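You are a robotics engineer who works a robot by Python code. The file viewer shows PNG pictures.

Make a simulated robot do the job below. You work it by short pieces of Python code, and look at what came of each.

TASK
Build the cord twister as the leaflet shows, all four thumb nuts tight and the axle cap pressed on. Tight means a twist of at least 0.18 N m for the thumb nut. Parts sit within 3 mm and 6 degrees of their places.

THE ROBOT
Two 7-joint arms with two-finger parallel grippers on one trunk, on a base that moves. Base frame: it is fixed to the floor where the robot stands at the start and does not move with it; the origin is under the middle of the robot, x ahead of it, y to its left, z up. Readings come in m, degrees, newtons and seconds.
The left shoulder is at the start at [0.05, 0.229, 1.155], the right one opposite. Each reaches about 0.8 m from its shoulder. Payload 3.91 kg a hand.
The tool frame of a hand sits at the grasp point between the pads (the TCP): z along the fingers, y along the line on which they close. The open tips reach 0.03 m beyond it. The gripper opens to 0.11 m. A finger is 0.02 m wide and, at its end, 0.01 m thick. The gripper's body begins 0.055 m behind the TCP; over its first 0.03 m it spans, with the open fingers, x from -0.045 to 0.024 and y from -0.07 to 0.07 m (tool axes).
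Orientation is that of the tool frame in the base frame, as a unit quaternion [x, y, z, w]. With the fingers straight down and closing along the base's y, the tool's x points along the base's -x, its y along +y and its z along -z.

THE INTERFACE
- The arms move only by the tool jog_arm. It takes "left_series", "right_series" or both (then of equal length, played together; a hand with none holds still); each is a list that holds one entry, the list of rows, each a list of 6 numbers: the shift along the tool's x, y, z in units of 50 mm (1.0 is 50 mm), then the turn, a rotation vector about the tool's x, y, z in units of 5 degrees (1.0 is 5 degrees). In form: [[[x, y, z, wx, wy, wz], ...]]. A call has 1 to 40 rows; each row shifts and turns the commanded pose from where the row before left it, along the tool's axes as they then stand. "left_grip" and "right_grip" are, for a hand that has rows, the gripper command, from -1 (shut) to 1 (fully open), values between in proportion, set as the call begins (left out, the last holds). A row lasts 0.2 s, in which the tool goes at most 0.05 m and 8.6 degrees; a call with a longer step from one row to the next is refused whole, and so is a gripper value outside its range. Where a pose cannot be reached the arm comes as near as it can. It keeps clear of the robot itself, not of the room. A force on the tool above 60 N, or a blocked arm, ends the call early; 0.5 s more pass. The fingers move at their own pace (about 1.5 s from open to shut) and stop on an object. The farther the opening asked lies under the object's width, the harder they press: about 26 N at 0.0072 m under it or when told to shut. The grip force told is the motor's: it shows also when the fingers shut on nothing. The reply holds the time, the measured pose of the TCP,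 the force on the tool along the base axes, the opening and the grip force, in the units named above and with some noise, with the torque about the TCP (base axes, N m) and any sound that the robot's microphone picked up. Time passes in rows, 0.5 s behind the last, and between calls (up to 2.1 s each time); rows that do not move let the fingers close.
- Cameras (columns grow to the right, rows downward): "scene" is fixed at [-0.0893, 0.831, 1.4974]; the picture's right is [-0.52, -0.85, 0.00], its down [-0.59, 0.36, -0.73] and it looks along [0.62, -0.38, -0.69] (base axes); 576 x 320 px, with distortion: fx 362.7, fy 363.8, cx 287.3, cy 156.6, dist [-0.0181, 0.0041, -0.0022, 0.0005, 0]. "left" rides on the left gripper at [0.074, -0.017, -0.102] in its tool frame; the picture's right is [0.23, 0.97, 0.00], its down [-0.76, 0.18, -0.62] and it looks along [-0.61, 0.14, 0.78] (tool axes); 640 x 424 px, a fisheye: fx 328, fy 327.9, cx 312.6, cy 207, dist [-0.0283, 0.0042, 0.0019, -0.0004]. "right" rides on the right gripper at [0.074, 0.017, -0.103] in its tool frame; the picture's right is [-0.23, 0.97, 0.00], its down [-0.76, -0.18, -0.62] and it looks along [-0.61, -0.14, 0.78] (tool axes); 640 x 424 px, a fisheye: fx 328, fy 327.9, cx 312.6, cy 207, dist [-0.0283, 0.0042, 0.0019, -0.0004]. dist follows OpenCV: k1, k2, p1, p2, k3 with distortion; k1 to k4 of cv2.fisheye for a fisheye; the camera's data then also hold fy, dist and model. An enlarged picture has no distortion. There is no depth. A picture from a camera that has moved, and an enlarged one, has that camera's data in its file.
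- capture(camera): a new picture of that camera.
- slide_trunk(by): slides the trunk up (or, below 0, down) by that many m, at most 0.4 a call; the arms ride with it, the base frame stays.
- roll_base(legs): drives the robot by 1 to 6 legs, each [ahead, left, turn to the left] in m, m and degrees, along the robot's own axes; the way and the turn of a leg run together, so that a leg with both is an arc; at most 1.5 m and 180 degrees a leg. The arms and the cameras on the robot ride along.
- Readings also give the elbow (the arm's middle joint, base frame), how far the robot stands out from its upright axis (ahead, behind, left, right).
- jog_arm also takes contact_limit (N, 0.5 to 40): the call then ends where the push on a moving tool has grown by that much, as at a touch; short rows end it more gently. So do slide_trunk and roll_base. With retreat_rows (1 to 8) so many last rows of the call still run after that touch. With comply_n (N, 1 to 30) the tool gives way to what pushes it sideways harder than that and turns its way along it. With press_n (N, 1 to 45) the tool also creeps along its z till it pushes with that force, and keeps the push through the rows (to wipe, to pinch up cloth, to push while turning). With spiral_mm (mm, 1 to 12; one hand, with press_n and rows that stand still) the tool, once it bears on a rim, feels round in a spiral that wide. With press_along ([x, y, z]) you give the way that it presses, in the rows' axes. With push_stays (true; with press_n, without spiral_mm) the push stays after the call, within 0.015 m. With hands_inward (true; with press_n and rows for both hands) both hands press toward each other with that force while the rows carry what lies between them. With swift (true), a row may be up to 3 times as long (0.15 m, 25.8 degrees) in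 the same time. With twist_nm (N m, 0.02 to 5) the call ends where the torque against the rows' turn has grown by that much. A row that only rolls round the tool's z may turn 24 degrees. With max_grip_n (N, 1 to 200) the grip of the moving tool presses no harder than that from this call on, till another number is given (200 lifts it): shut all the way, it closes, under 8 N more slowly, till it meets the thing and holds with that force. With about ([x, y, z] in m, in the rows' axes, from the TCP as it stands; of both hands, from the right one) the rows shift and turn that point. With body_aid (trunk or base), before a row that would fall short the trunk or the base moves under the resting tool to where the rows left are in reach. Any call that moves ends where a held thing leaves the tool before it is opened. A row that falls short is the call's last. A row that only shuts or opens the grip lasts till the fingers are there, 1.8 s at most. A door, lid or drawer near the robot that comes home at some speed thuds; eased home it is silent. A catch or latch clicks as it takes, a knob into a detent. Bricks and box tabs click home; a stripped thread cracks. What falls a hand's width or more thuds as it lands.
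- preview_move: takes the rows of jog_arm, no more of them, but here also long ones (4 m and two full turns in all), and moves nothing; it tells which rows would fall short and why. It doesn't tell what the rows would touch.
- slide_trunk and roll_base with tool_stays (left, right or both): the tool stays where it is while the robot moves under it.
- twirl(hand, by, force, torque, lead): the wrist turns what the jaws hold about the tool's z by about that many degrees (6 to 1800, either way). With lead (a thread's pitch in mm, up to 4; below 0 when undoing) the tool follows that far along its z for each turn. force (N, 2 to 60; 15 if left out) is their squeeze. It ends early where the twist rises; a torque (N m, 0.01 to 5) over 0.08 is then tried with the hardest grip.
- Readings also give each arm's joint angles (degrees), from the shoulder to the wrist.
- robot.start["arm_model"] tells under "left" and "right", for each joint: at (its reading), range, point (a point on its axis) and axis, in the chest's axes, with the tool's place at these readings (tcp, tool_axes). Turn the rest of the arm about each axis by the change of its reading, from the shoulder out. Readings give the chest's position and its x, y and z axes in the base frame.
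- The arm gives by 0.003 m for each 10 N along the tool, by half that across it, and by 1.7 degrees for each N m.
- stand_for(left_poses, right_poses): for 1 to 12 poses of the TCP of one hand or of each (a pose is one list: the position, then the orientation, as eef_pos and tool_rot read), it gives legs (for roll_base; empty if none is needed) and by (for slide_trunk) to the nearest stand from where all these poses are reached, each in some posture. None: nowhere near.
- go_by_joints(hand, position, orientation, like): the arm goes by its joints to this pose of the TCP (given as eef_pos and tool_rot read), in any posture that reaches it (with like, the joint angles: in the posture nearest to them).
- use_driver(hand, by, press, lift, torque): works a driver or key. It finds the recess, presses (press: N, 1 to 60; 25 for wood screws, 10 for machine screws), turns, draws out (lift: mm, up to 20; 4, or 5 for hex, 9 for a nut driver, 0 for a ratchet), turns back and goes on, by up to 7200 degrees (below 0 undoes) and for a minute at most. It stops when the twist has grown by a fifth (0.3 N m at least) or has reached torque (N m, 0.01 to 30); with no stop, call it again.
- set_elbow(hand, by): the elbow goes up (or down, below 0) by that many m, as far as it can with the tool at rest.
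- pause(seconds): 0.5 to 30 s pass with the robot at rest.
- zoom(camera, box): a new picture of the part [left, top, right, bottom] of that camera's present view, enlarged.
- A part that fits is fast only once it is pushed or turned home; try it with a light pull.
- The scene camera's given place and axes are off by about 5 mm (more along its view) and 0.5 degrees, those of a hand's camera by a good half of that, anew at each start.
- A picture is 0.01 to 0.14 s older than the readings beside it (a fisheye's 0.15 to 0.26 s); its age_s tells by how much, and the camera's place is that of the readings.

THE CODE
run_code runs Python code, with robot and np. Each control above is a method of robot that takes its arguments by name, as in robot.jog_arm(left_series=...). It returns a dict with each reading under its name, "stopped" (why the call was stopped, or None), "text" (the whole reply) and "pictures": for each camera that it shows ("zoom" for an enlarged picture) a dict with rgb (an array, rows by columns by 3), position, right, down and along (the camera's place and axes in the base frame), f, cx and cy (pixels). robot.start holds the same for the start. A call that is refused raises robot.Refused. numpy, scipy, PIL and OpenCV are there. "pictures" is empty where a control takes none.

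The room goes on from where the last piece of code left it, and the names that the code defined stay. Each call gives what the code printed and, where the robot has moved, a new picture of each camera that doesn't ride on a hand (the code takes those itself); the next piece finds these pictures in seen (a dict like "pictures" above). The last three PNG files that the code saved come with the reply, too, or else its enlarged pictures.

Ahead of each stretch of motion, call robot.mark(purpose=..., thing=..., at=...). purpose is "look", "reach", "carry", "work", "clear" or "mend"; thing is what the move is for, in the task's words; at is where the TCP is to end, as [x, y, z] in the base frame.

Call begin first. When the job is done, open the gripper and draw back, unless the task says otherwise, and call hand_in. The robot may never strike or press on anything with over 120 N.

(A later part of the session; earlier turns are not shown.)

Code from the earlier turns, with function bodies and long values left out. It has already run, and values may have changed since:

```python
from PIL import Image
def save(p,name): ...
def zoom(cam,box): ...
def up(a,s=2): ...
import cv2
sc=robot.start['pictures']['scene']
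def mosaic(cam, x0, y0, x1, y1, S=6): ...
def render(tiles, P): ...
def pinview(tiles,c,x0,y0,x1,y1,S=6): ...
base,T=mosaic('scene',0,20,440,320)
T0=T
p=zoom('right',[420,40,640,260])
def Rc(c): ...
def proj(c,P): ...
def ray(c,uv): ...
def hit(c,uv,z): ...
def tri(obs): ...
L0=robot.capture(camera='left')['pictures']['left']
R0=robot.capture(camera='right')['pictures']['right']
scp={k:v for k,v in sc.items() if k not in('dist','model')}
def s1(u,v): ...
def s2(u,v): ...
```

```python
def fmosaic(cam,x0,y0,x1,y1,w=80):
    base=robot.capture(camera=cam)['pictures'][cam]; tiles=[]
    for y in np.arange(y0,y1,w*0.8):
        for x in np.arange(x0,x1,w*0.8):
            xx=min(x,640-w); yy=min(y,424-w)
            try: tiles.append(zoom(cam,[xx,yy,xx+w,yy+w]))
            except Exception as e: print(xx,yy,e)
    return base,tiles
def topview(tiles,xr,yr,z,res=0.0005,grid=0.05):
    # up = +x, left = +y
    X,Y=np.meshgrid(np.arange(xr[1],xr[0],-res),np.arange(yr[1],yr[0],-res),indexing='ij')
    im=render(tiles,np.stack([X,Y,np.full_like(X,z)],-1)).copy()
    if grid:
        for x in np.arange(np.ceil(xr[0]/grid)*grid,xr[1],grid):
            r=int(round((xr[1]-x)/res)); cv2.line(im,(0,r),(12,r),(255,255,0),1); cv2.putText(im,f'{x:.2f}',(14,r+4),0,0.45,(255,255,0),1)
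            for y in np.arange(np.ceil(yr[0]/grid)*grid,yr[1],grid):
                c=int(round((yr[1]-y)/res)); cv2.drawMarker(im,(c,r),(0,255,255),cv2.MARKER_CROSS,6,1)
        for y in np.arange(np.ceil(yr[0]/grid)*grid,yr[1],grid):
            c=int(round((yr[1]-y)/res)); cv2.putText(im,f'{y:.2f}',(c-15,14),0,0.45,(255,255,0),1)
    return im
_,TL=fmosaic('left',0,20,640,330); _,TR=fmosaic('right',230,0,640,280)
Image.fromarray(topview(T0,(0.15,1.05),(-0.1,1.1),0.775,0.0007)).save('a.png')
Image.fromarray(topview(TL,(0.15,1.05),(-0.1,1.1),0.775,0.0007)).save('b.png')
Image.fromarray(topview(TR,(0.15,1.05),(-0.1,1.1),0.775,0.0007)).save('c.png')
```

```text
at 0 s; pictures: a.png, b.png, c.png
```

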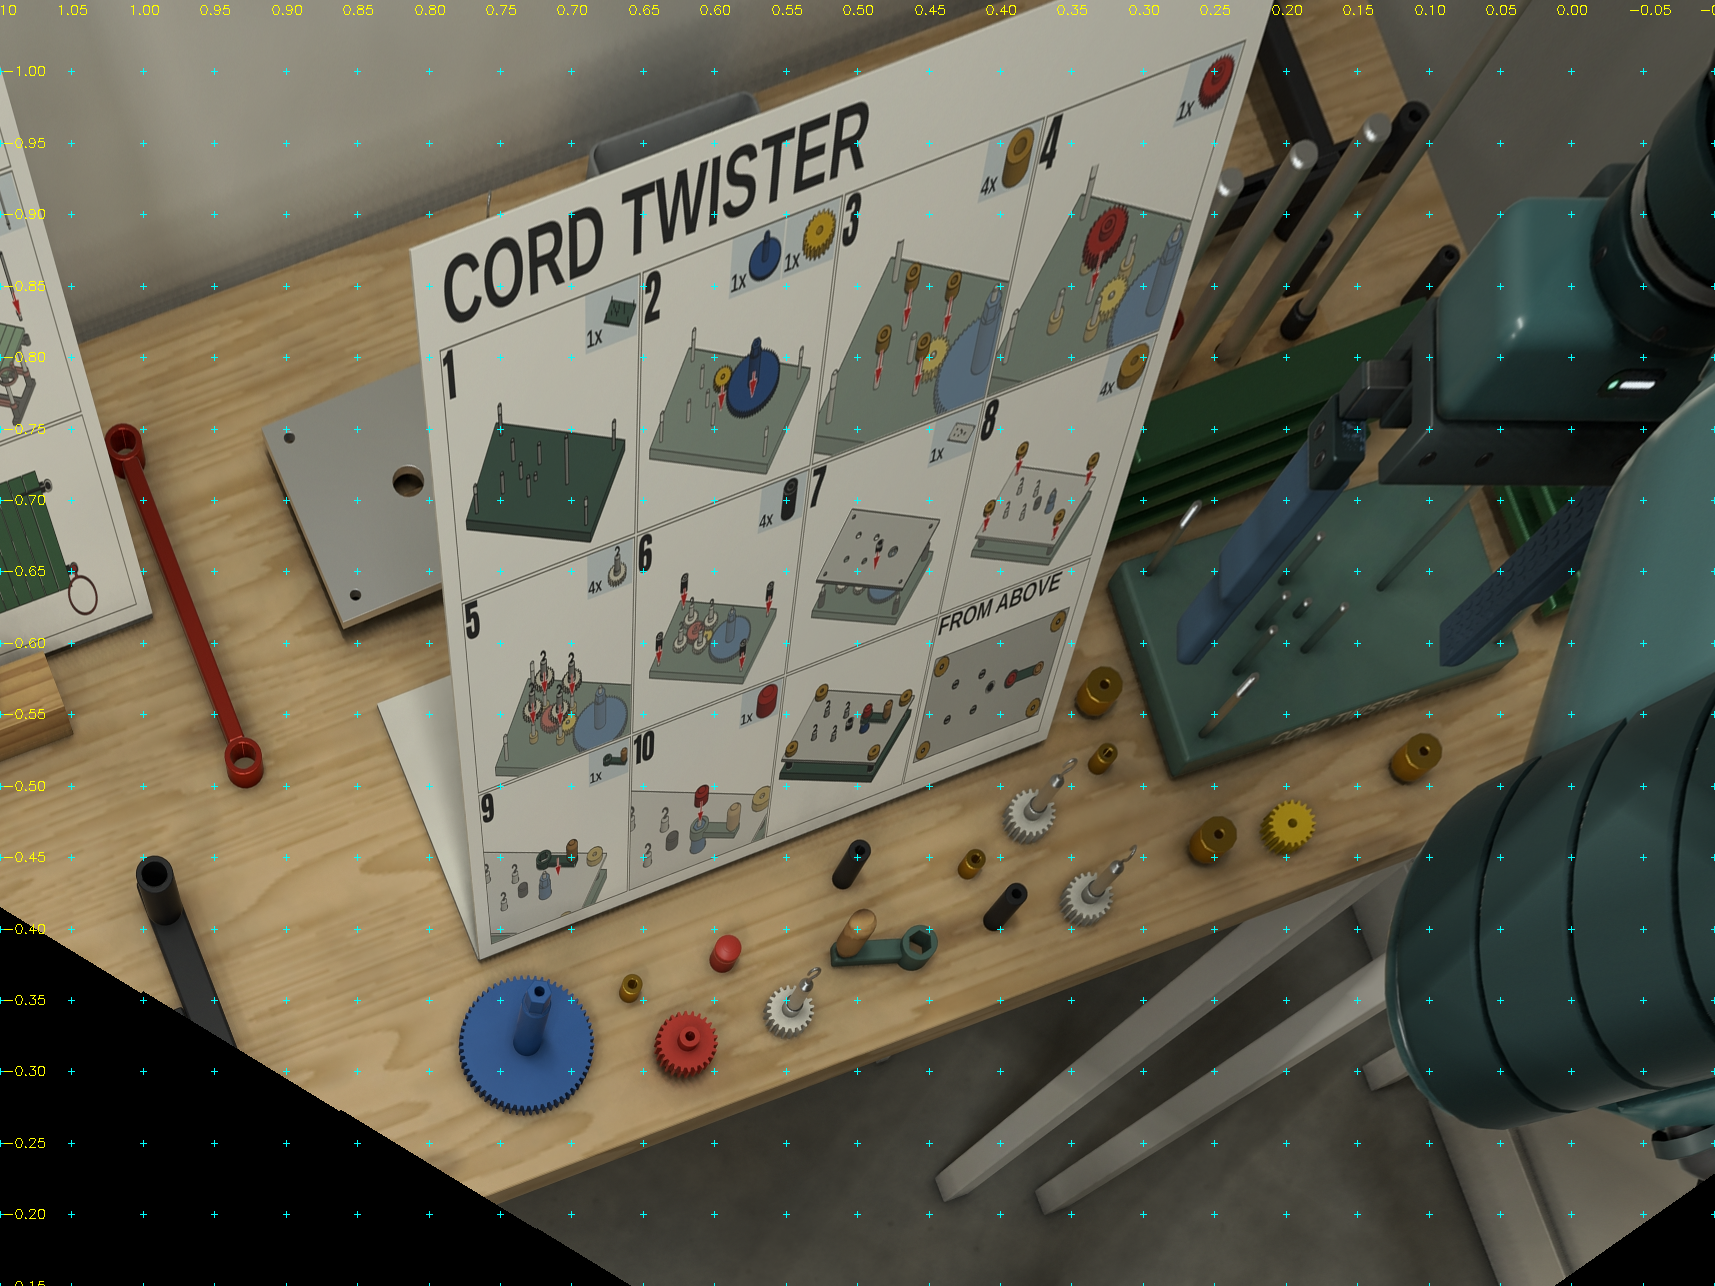

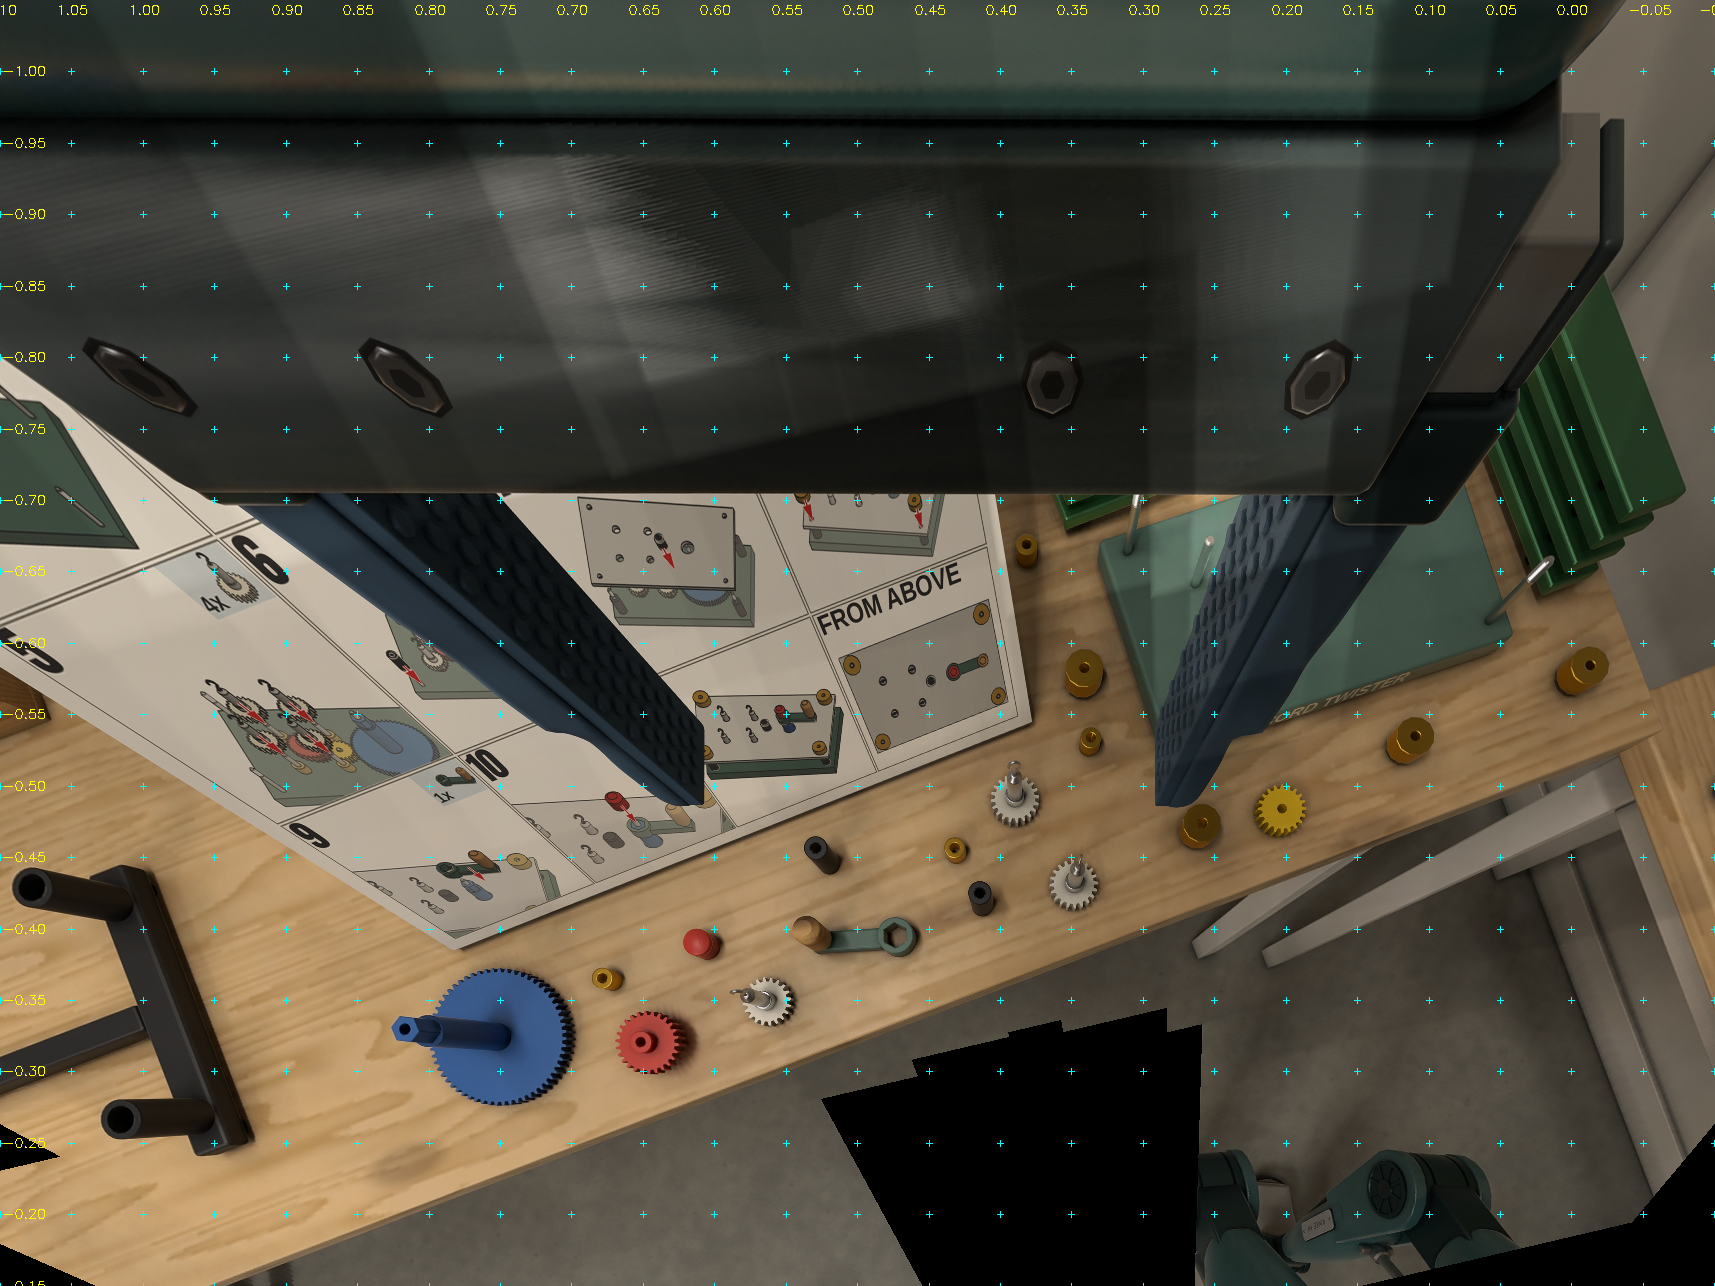

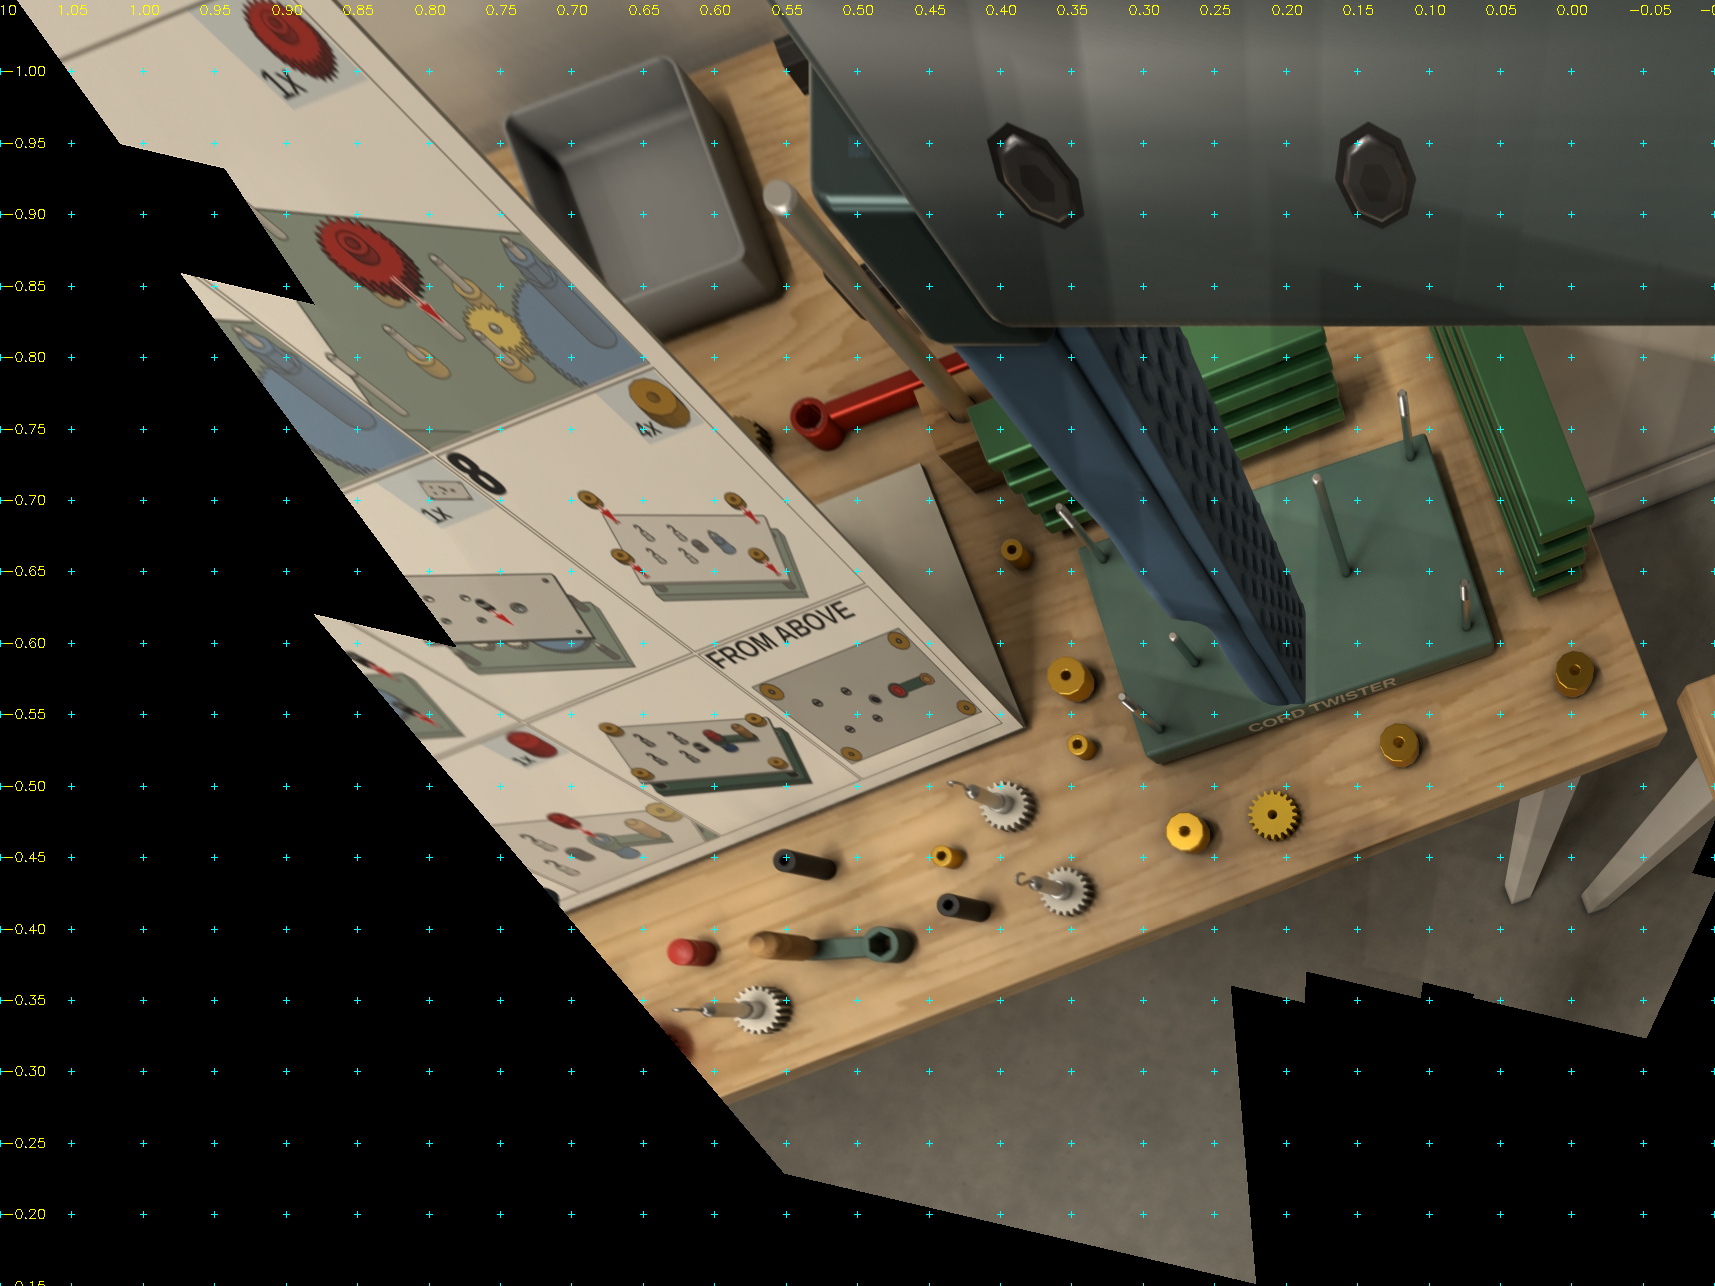

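```python
import time
TH=np.radians(22.0); U=np.array([np.cos(TH),np.sin(TH),0]); V=np.array([-np.sin(TH),np.cos(TH),0]); Z=np.array([0,0,1.])
def uv_(P): P=np.asarray(P); return np.array([P@U,P@V,P[2]])
for n,p in [('leg1',(365,246)),('leg2',(391,236)),('wheel',(430,312)),('wheel2',(485,262))]:
    print(n,hit(sc,p,0),uv_(hit(sc,p,0)))
p=zoom('scene',[340,110,576,320]); up(p['rgb']).save('a.png')
p=zoom('left',[0,0,300,130]); save(p,'b.png')
p=zoom('right',[520,0,640,300]); up(p['rgb']).save('c.png')
print(tri([(sc,(127,138)),(L0,(585,343))]))
q=[0,1,0,0]
for P in ([0.32,0.74,0.85],[0.65,0.15,0.85]):
    print(robot.stand_for(left_poses=[P+q])['text'])
```

```text
leg1 [0.5357 0.0148 0.    ] [ 0.5022 -0.187   0.    ]
leg2 [ 0.5126 -0.1303  0.    ] [ 0.4265 -0.3128  0.    ]
wheel [ 0.1487 -0.0087  0.    ] [ 0.1346 -0.0638  0.    ]
wheel2 [ 0.1781 -0.4014  0.    ] [ 0.0147 -0.4389  0.    ]
(array([0.5262, 0.8183, 1.0456]), [np.float64(0.0031236735747459973), np.float64(0.003123673574745925)])
legs: [[0.075, 0.075, 0.0]]
by: 0.0
legs: [[0.15, 0.075, 0.0]]
by: 0.0
at 0 s; pictures: scene, a.png, b.png, c.png
```

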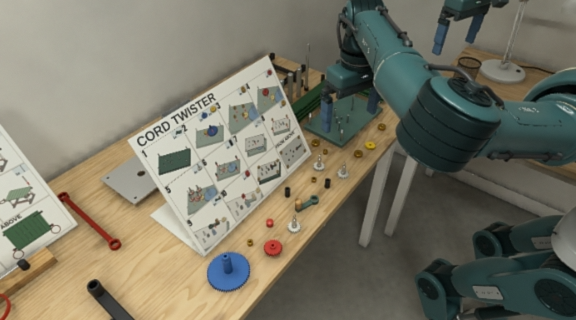

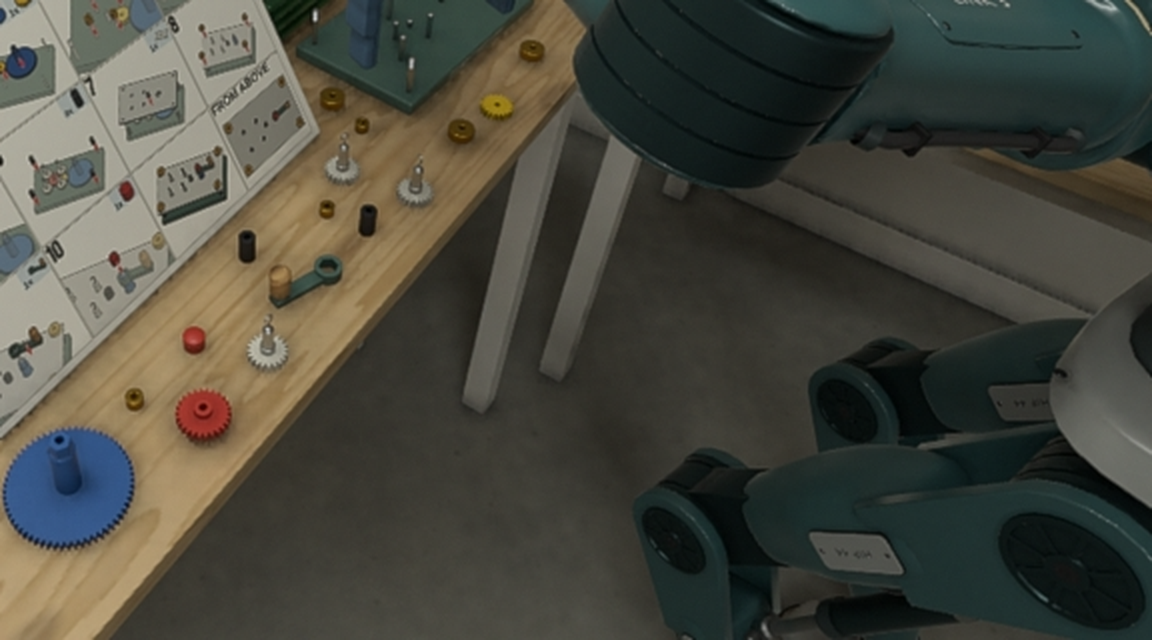

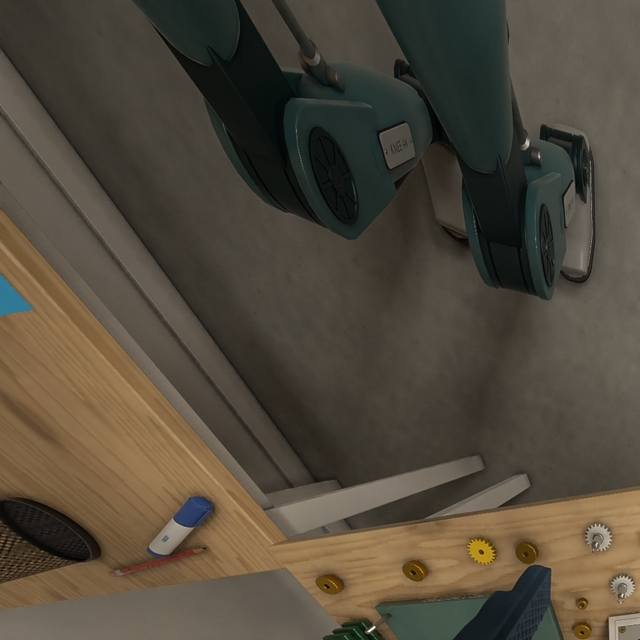

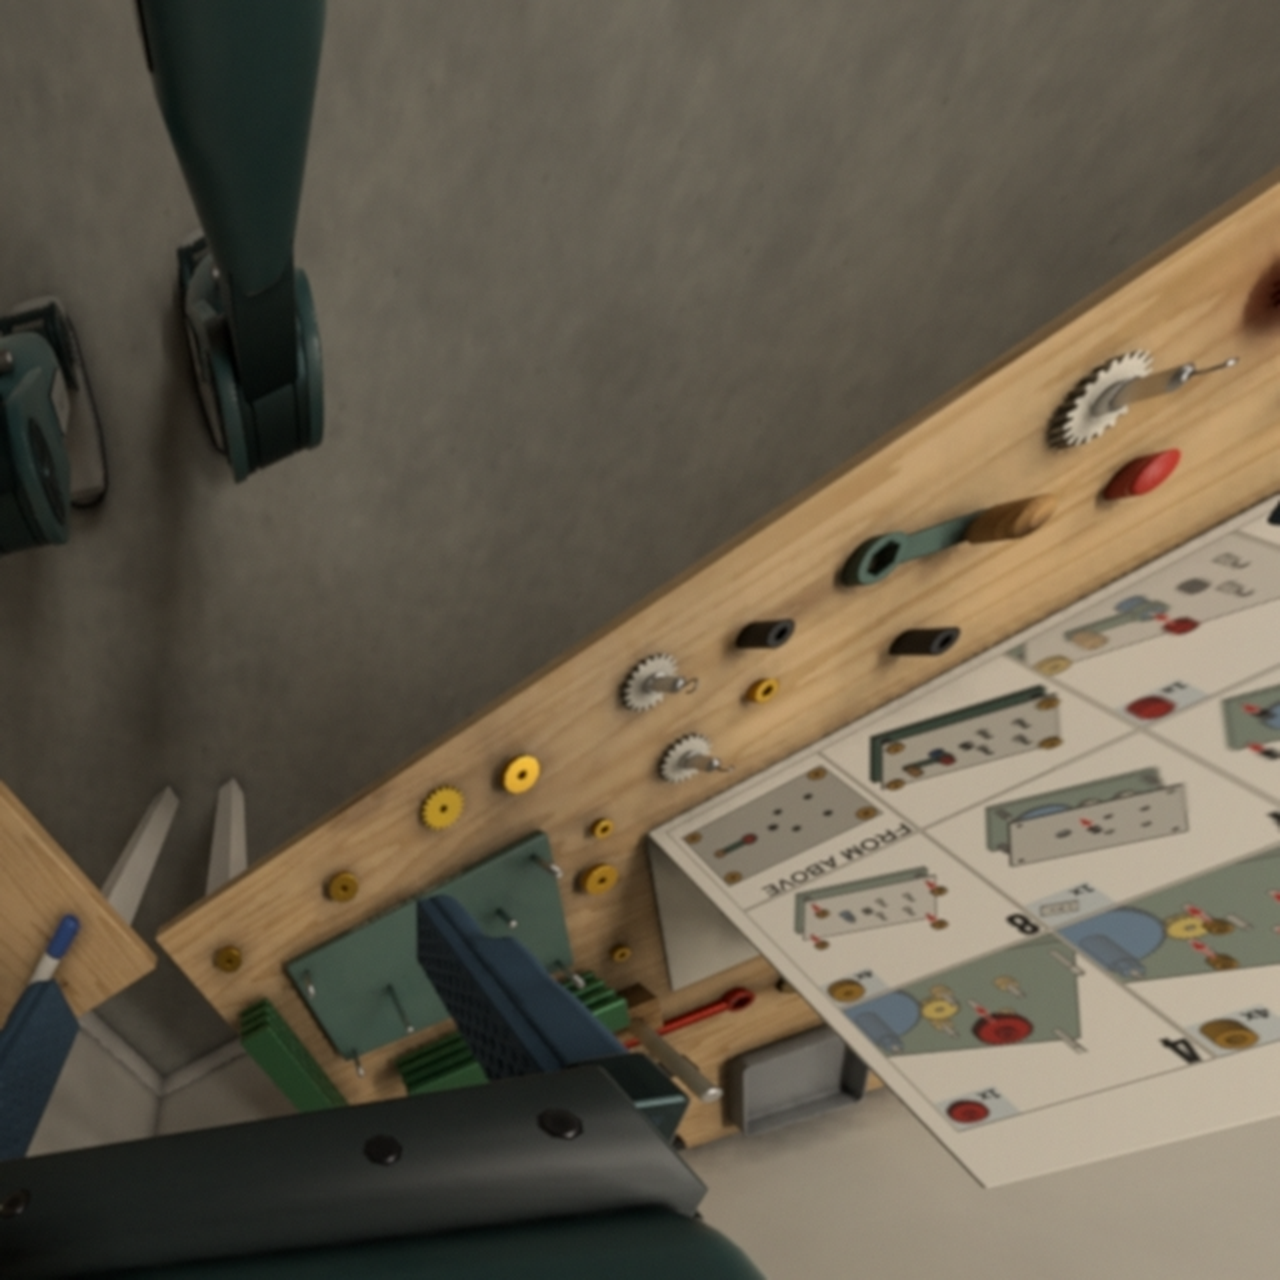

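```python
pz=zoom('scene',[340,110,576,320]); pl=zoom('left',[0,0,300,130]); pr=zoom('right',[520,0,640,300])
print('left knee',tri([(pz,(637/2,515/2)),(pl,(550,297)),(pr,(240/2,478/2))]))
print('right knee',tri([(pz,(810/2,385/2)),(pl,(355,237))]))
print('leaf TR',tri([(scp,s2(70,228)),(pr,(988/2,1188/2))]))
p=zoom('left',[220,0,420,30]); save(p,'a.png')
p=zoom('right',[0,0,640,100]); save(p,'b.png')
for n,uv,z in [('sleeveA top',s2(566,404),0.80),('sleeveB top',s2(375,450),0.80),('sleeveB bot',s2(372,510),0.775),('rod bottom',s2(416,535),0.775)]:
    P=hit(scp,uv,z); print(n,P,uv_(P))
Image.fromarray(pinview(T0,sc,268,35,335,110,16)).save('c.png')
```

```text
left knee (array([0.1848, 0.1321, 0.3129]), [np.float64(0.01826886420752983), np.float64(0.03240513133178068), np.float64(0.027818802236177956)])
right knee (array([ 0.1932, -0.1101,  0.4035]), [np.float64(0.0052170951169478045), np.float64(0.005217095116947773)])
leaf TR (array([0.6686, 0.4281, 1.0492]), [np.float64(0.0058929719200005535), np.float64(0.005892971920000207)])
sleeveA top [0.8391 0.1113 0.8   ] [ 0.8196 -0.2112  0.8   ]
sleeveB top [0.8504 0.1965 0.8   ] [ 0.8621 -0.1364  0.8   ]
sleeveB bot [0.847  0.1993 0.775 ] [ 0.86   -0.1325  0.775 ]
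rod bottom [0.8226 0.1942 0.775 ] [ 0.8355 -0.1281  0.775 ]
at 0 s; pictures: a.png, b.png, c.png
```

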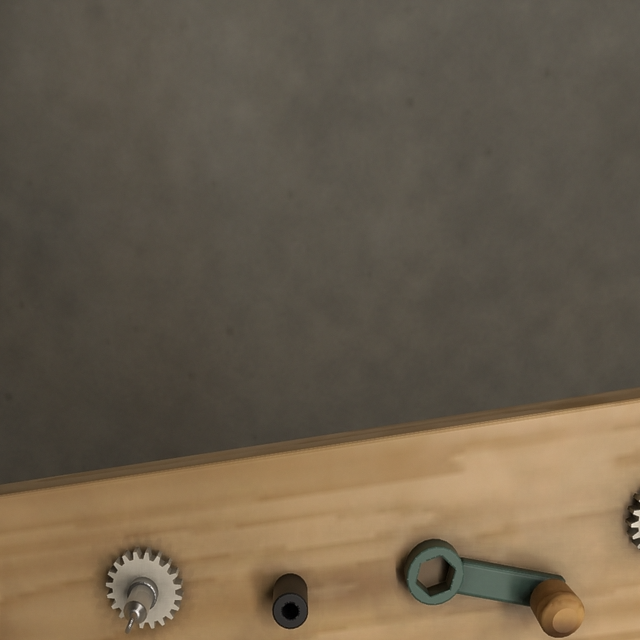

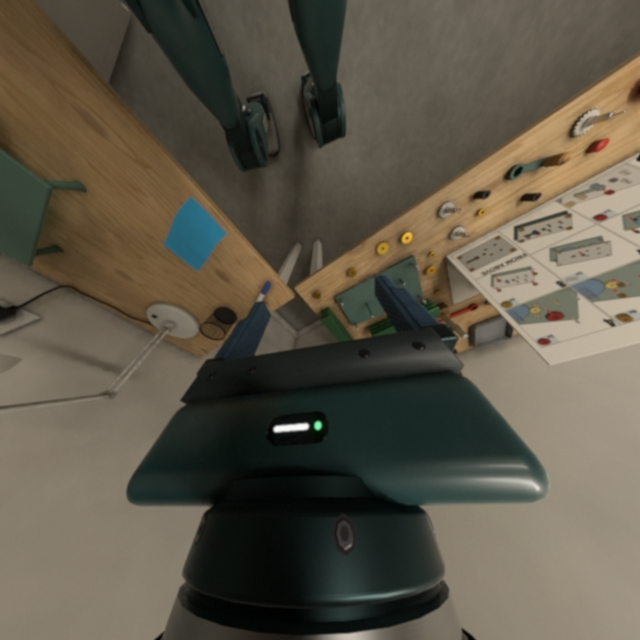

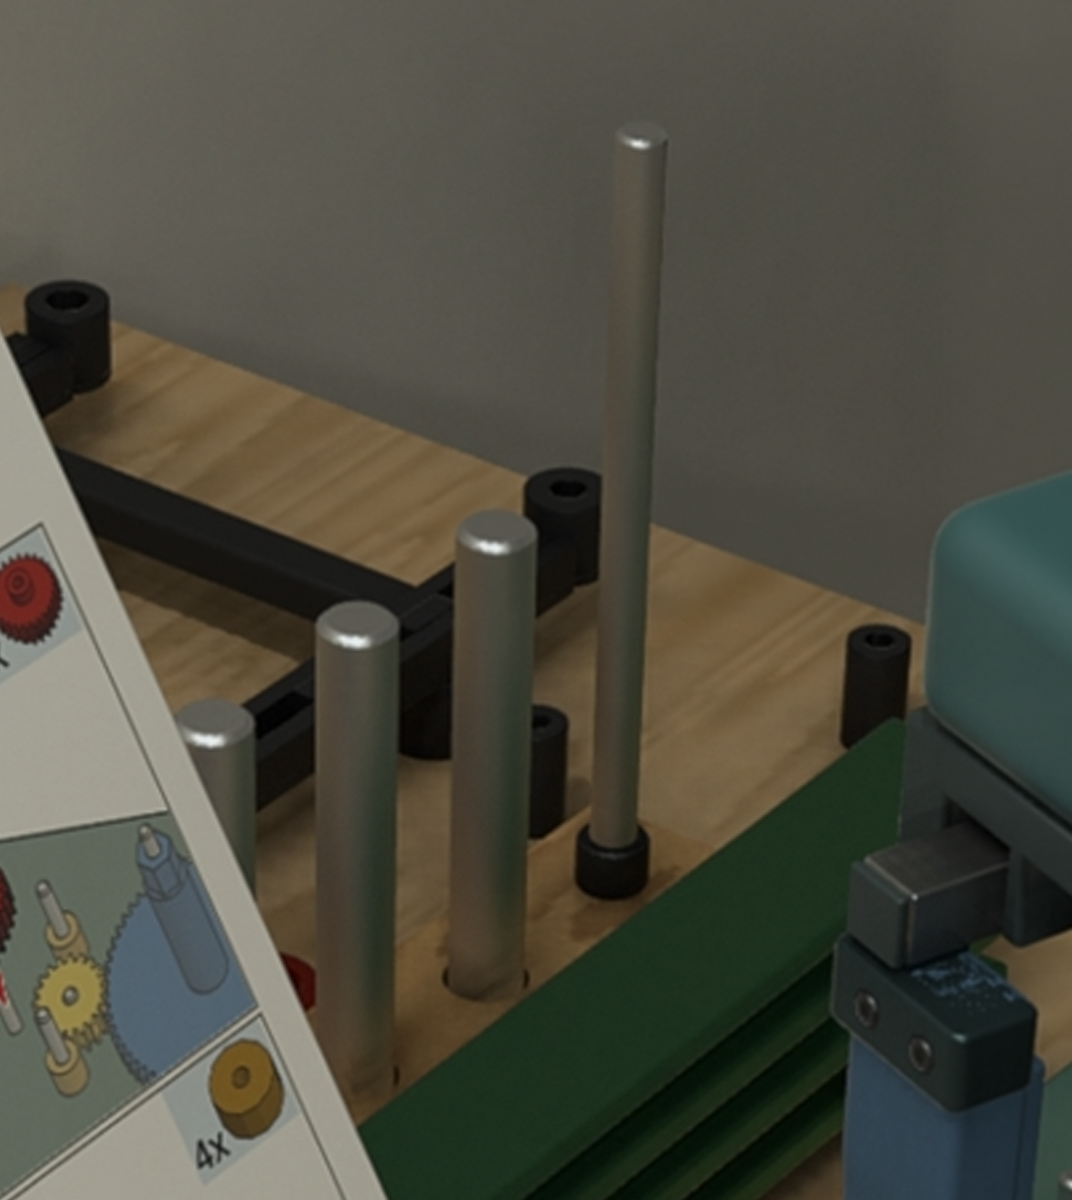

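```python
def W(u,v,z): return u*U+v*V+z*Z
def show(r,keys=None):
    print('stopped:',r['stopped']); print(r['text'])
robot.mark(purpose='reach',thing='blue gear',at=[0.32,0.74,0.85])
r=robot.roll_base(legs=[[0.232,0.096,22.0]])
show(r); last=r
L1=robot.capture(camera='left')['pictures']['left']; R1=robot.capture(camera='right')['pictures']['right']
save(L1,'l.png'); save(R1,'r.png')
print(uv_(r['left_eef_pos']),uv_(r['right_eef_pos']))
```

```text
stopped: None
clock: 2.1
left_eef_pos: [0.4008, 0.6431, 1.062]
left_tool_rot: [-0.184, 0.983, 0.0, 0.0]
left_contact_force: [1.5, 0.2, -0.7]
left_moment: [0.01, -0.02, 0.01]
left_gripper_width: 0.11
left_gripper_force: 0.1
left_joint angles: [-11.0, 108.9, 17.4, 112.2, 109.4, -88.2, 26.6]
left_elbow: [0.0979, 0.6529, 1.2558]
right_eef_pos: [0.5743, 0.3299, 1.1158]
right_tool_rot: [-0.184, 0.983, 0.0, 0.0]
right_contact_force: [-0.1, -0.5, 0.4]
right_moment: [0.0, 0.01, -0.02]
right_gripper_width: 0.1098
right_gripper_force: 0.1
right_joint angles: [103.6, 5.2, -78.8, 83.8, -77.6, 103.5, -98.6]
right_elbow: [0.6183, 0.0422, 1.2313]
trunk travel left (down, up): [-0.375, 0.128]
robot x, y, heading: [0.2078, 0.136, 21.3]
stands out: [0.459, 0.295, 0.59, 0.297]
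chest position: [0.2073, 0.136, 1.1552]
chest axes: [[0.9317, 0.3632, -0.0002], [-0.3632, 0.9317, -0.0002], [0.0002, 0.0002, 1.0]]
[0.6125 0.4461 1.062 ] [0.6561 0.0907 1.1158]
at 2 s; pictures: scene, l.png, r.png
```

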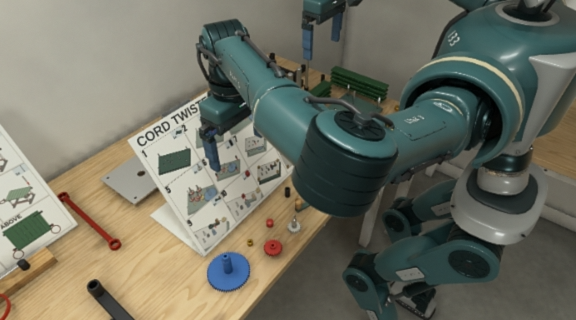

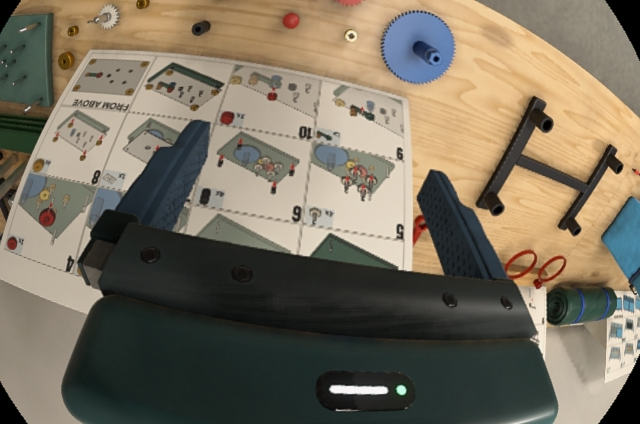

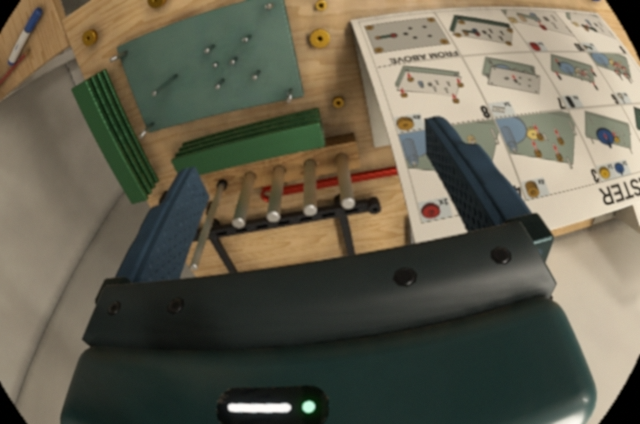

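```python
def btop(tiles,ur,vr,z,res=0.0005,grid=0.05):
    A,B=np.meshgrid(np.arange(ur[1],ur[0],-res),np.arange(vr[1],vr[0],-res),indexing='ij')
    P=A[...,None]*U+B[...,None]*V+z*Z
    im=render(tiles,P).copy()
    if grid:
        for x in np.arange(np.ceil(ur[0]/grid)*grid,ur[1],grid):
            r=int(round((ur[1]-x)/res)); cv2.putText(im,f'{x:.2f}',(2,r+4),0,0.45,(255,255,0),1)
            for y in np.arange(np.ceil(vr[0]/grid)*grid,vr[1],grid):
                c=int(round((vr[1]-y)/res)); cv2.drawMarker(im,(c,r),(0,255,255),cv2.MARKER_CROSS,6,1)
        for y in np.arange(np.ceil(vr[0]/grid)*grid,vr[1],grid):
            c=int(round((vr[1]-y)/res)); cv2.putText(im,f'{y:.2f}',(c-15,14),0,0.45,(255,255,0),1)
    return im
t=time.time()
L1,TL1=fmosaic('left',0,0,640,280); R1,TR1=fmosaic('right',0,0,640,280); S1,TS1=mosaic('scene',180,20,440,320)
print(time.time()-t,len(TL1))
print(L1['position'],R1['position'],L1['age_s'])
Image.fromarray(btop(TR1,(0.45,1.15),(-0.35,0.4),0.775,0.0005)).save('a.png')
Image.fromarray(btop(TL1,(0.45,0.85),(-0.2,0.9),0.775,0.0006)).save('b.png')
Image.fromarray(pinview(TS1,sc,260,30,420,180,9)).save('c.png')
```

```text
98.14797329902649 50
[0.3381 0.5997 1.1657] [0.4993 0.3192 1.2178] 0.191
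at 2 s; pictures: a.png, b.png, c.png
```

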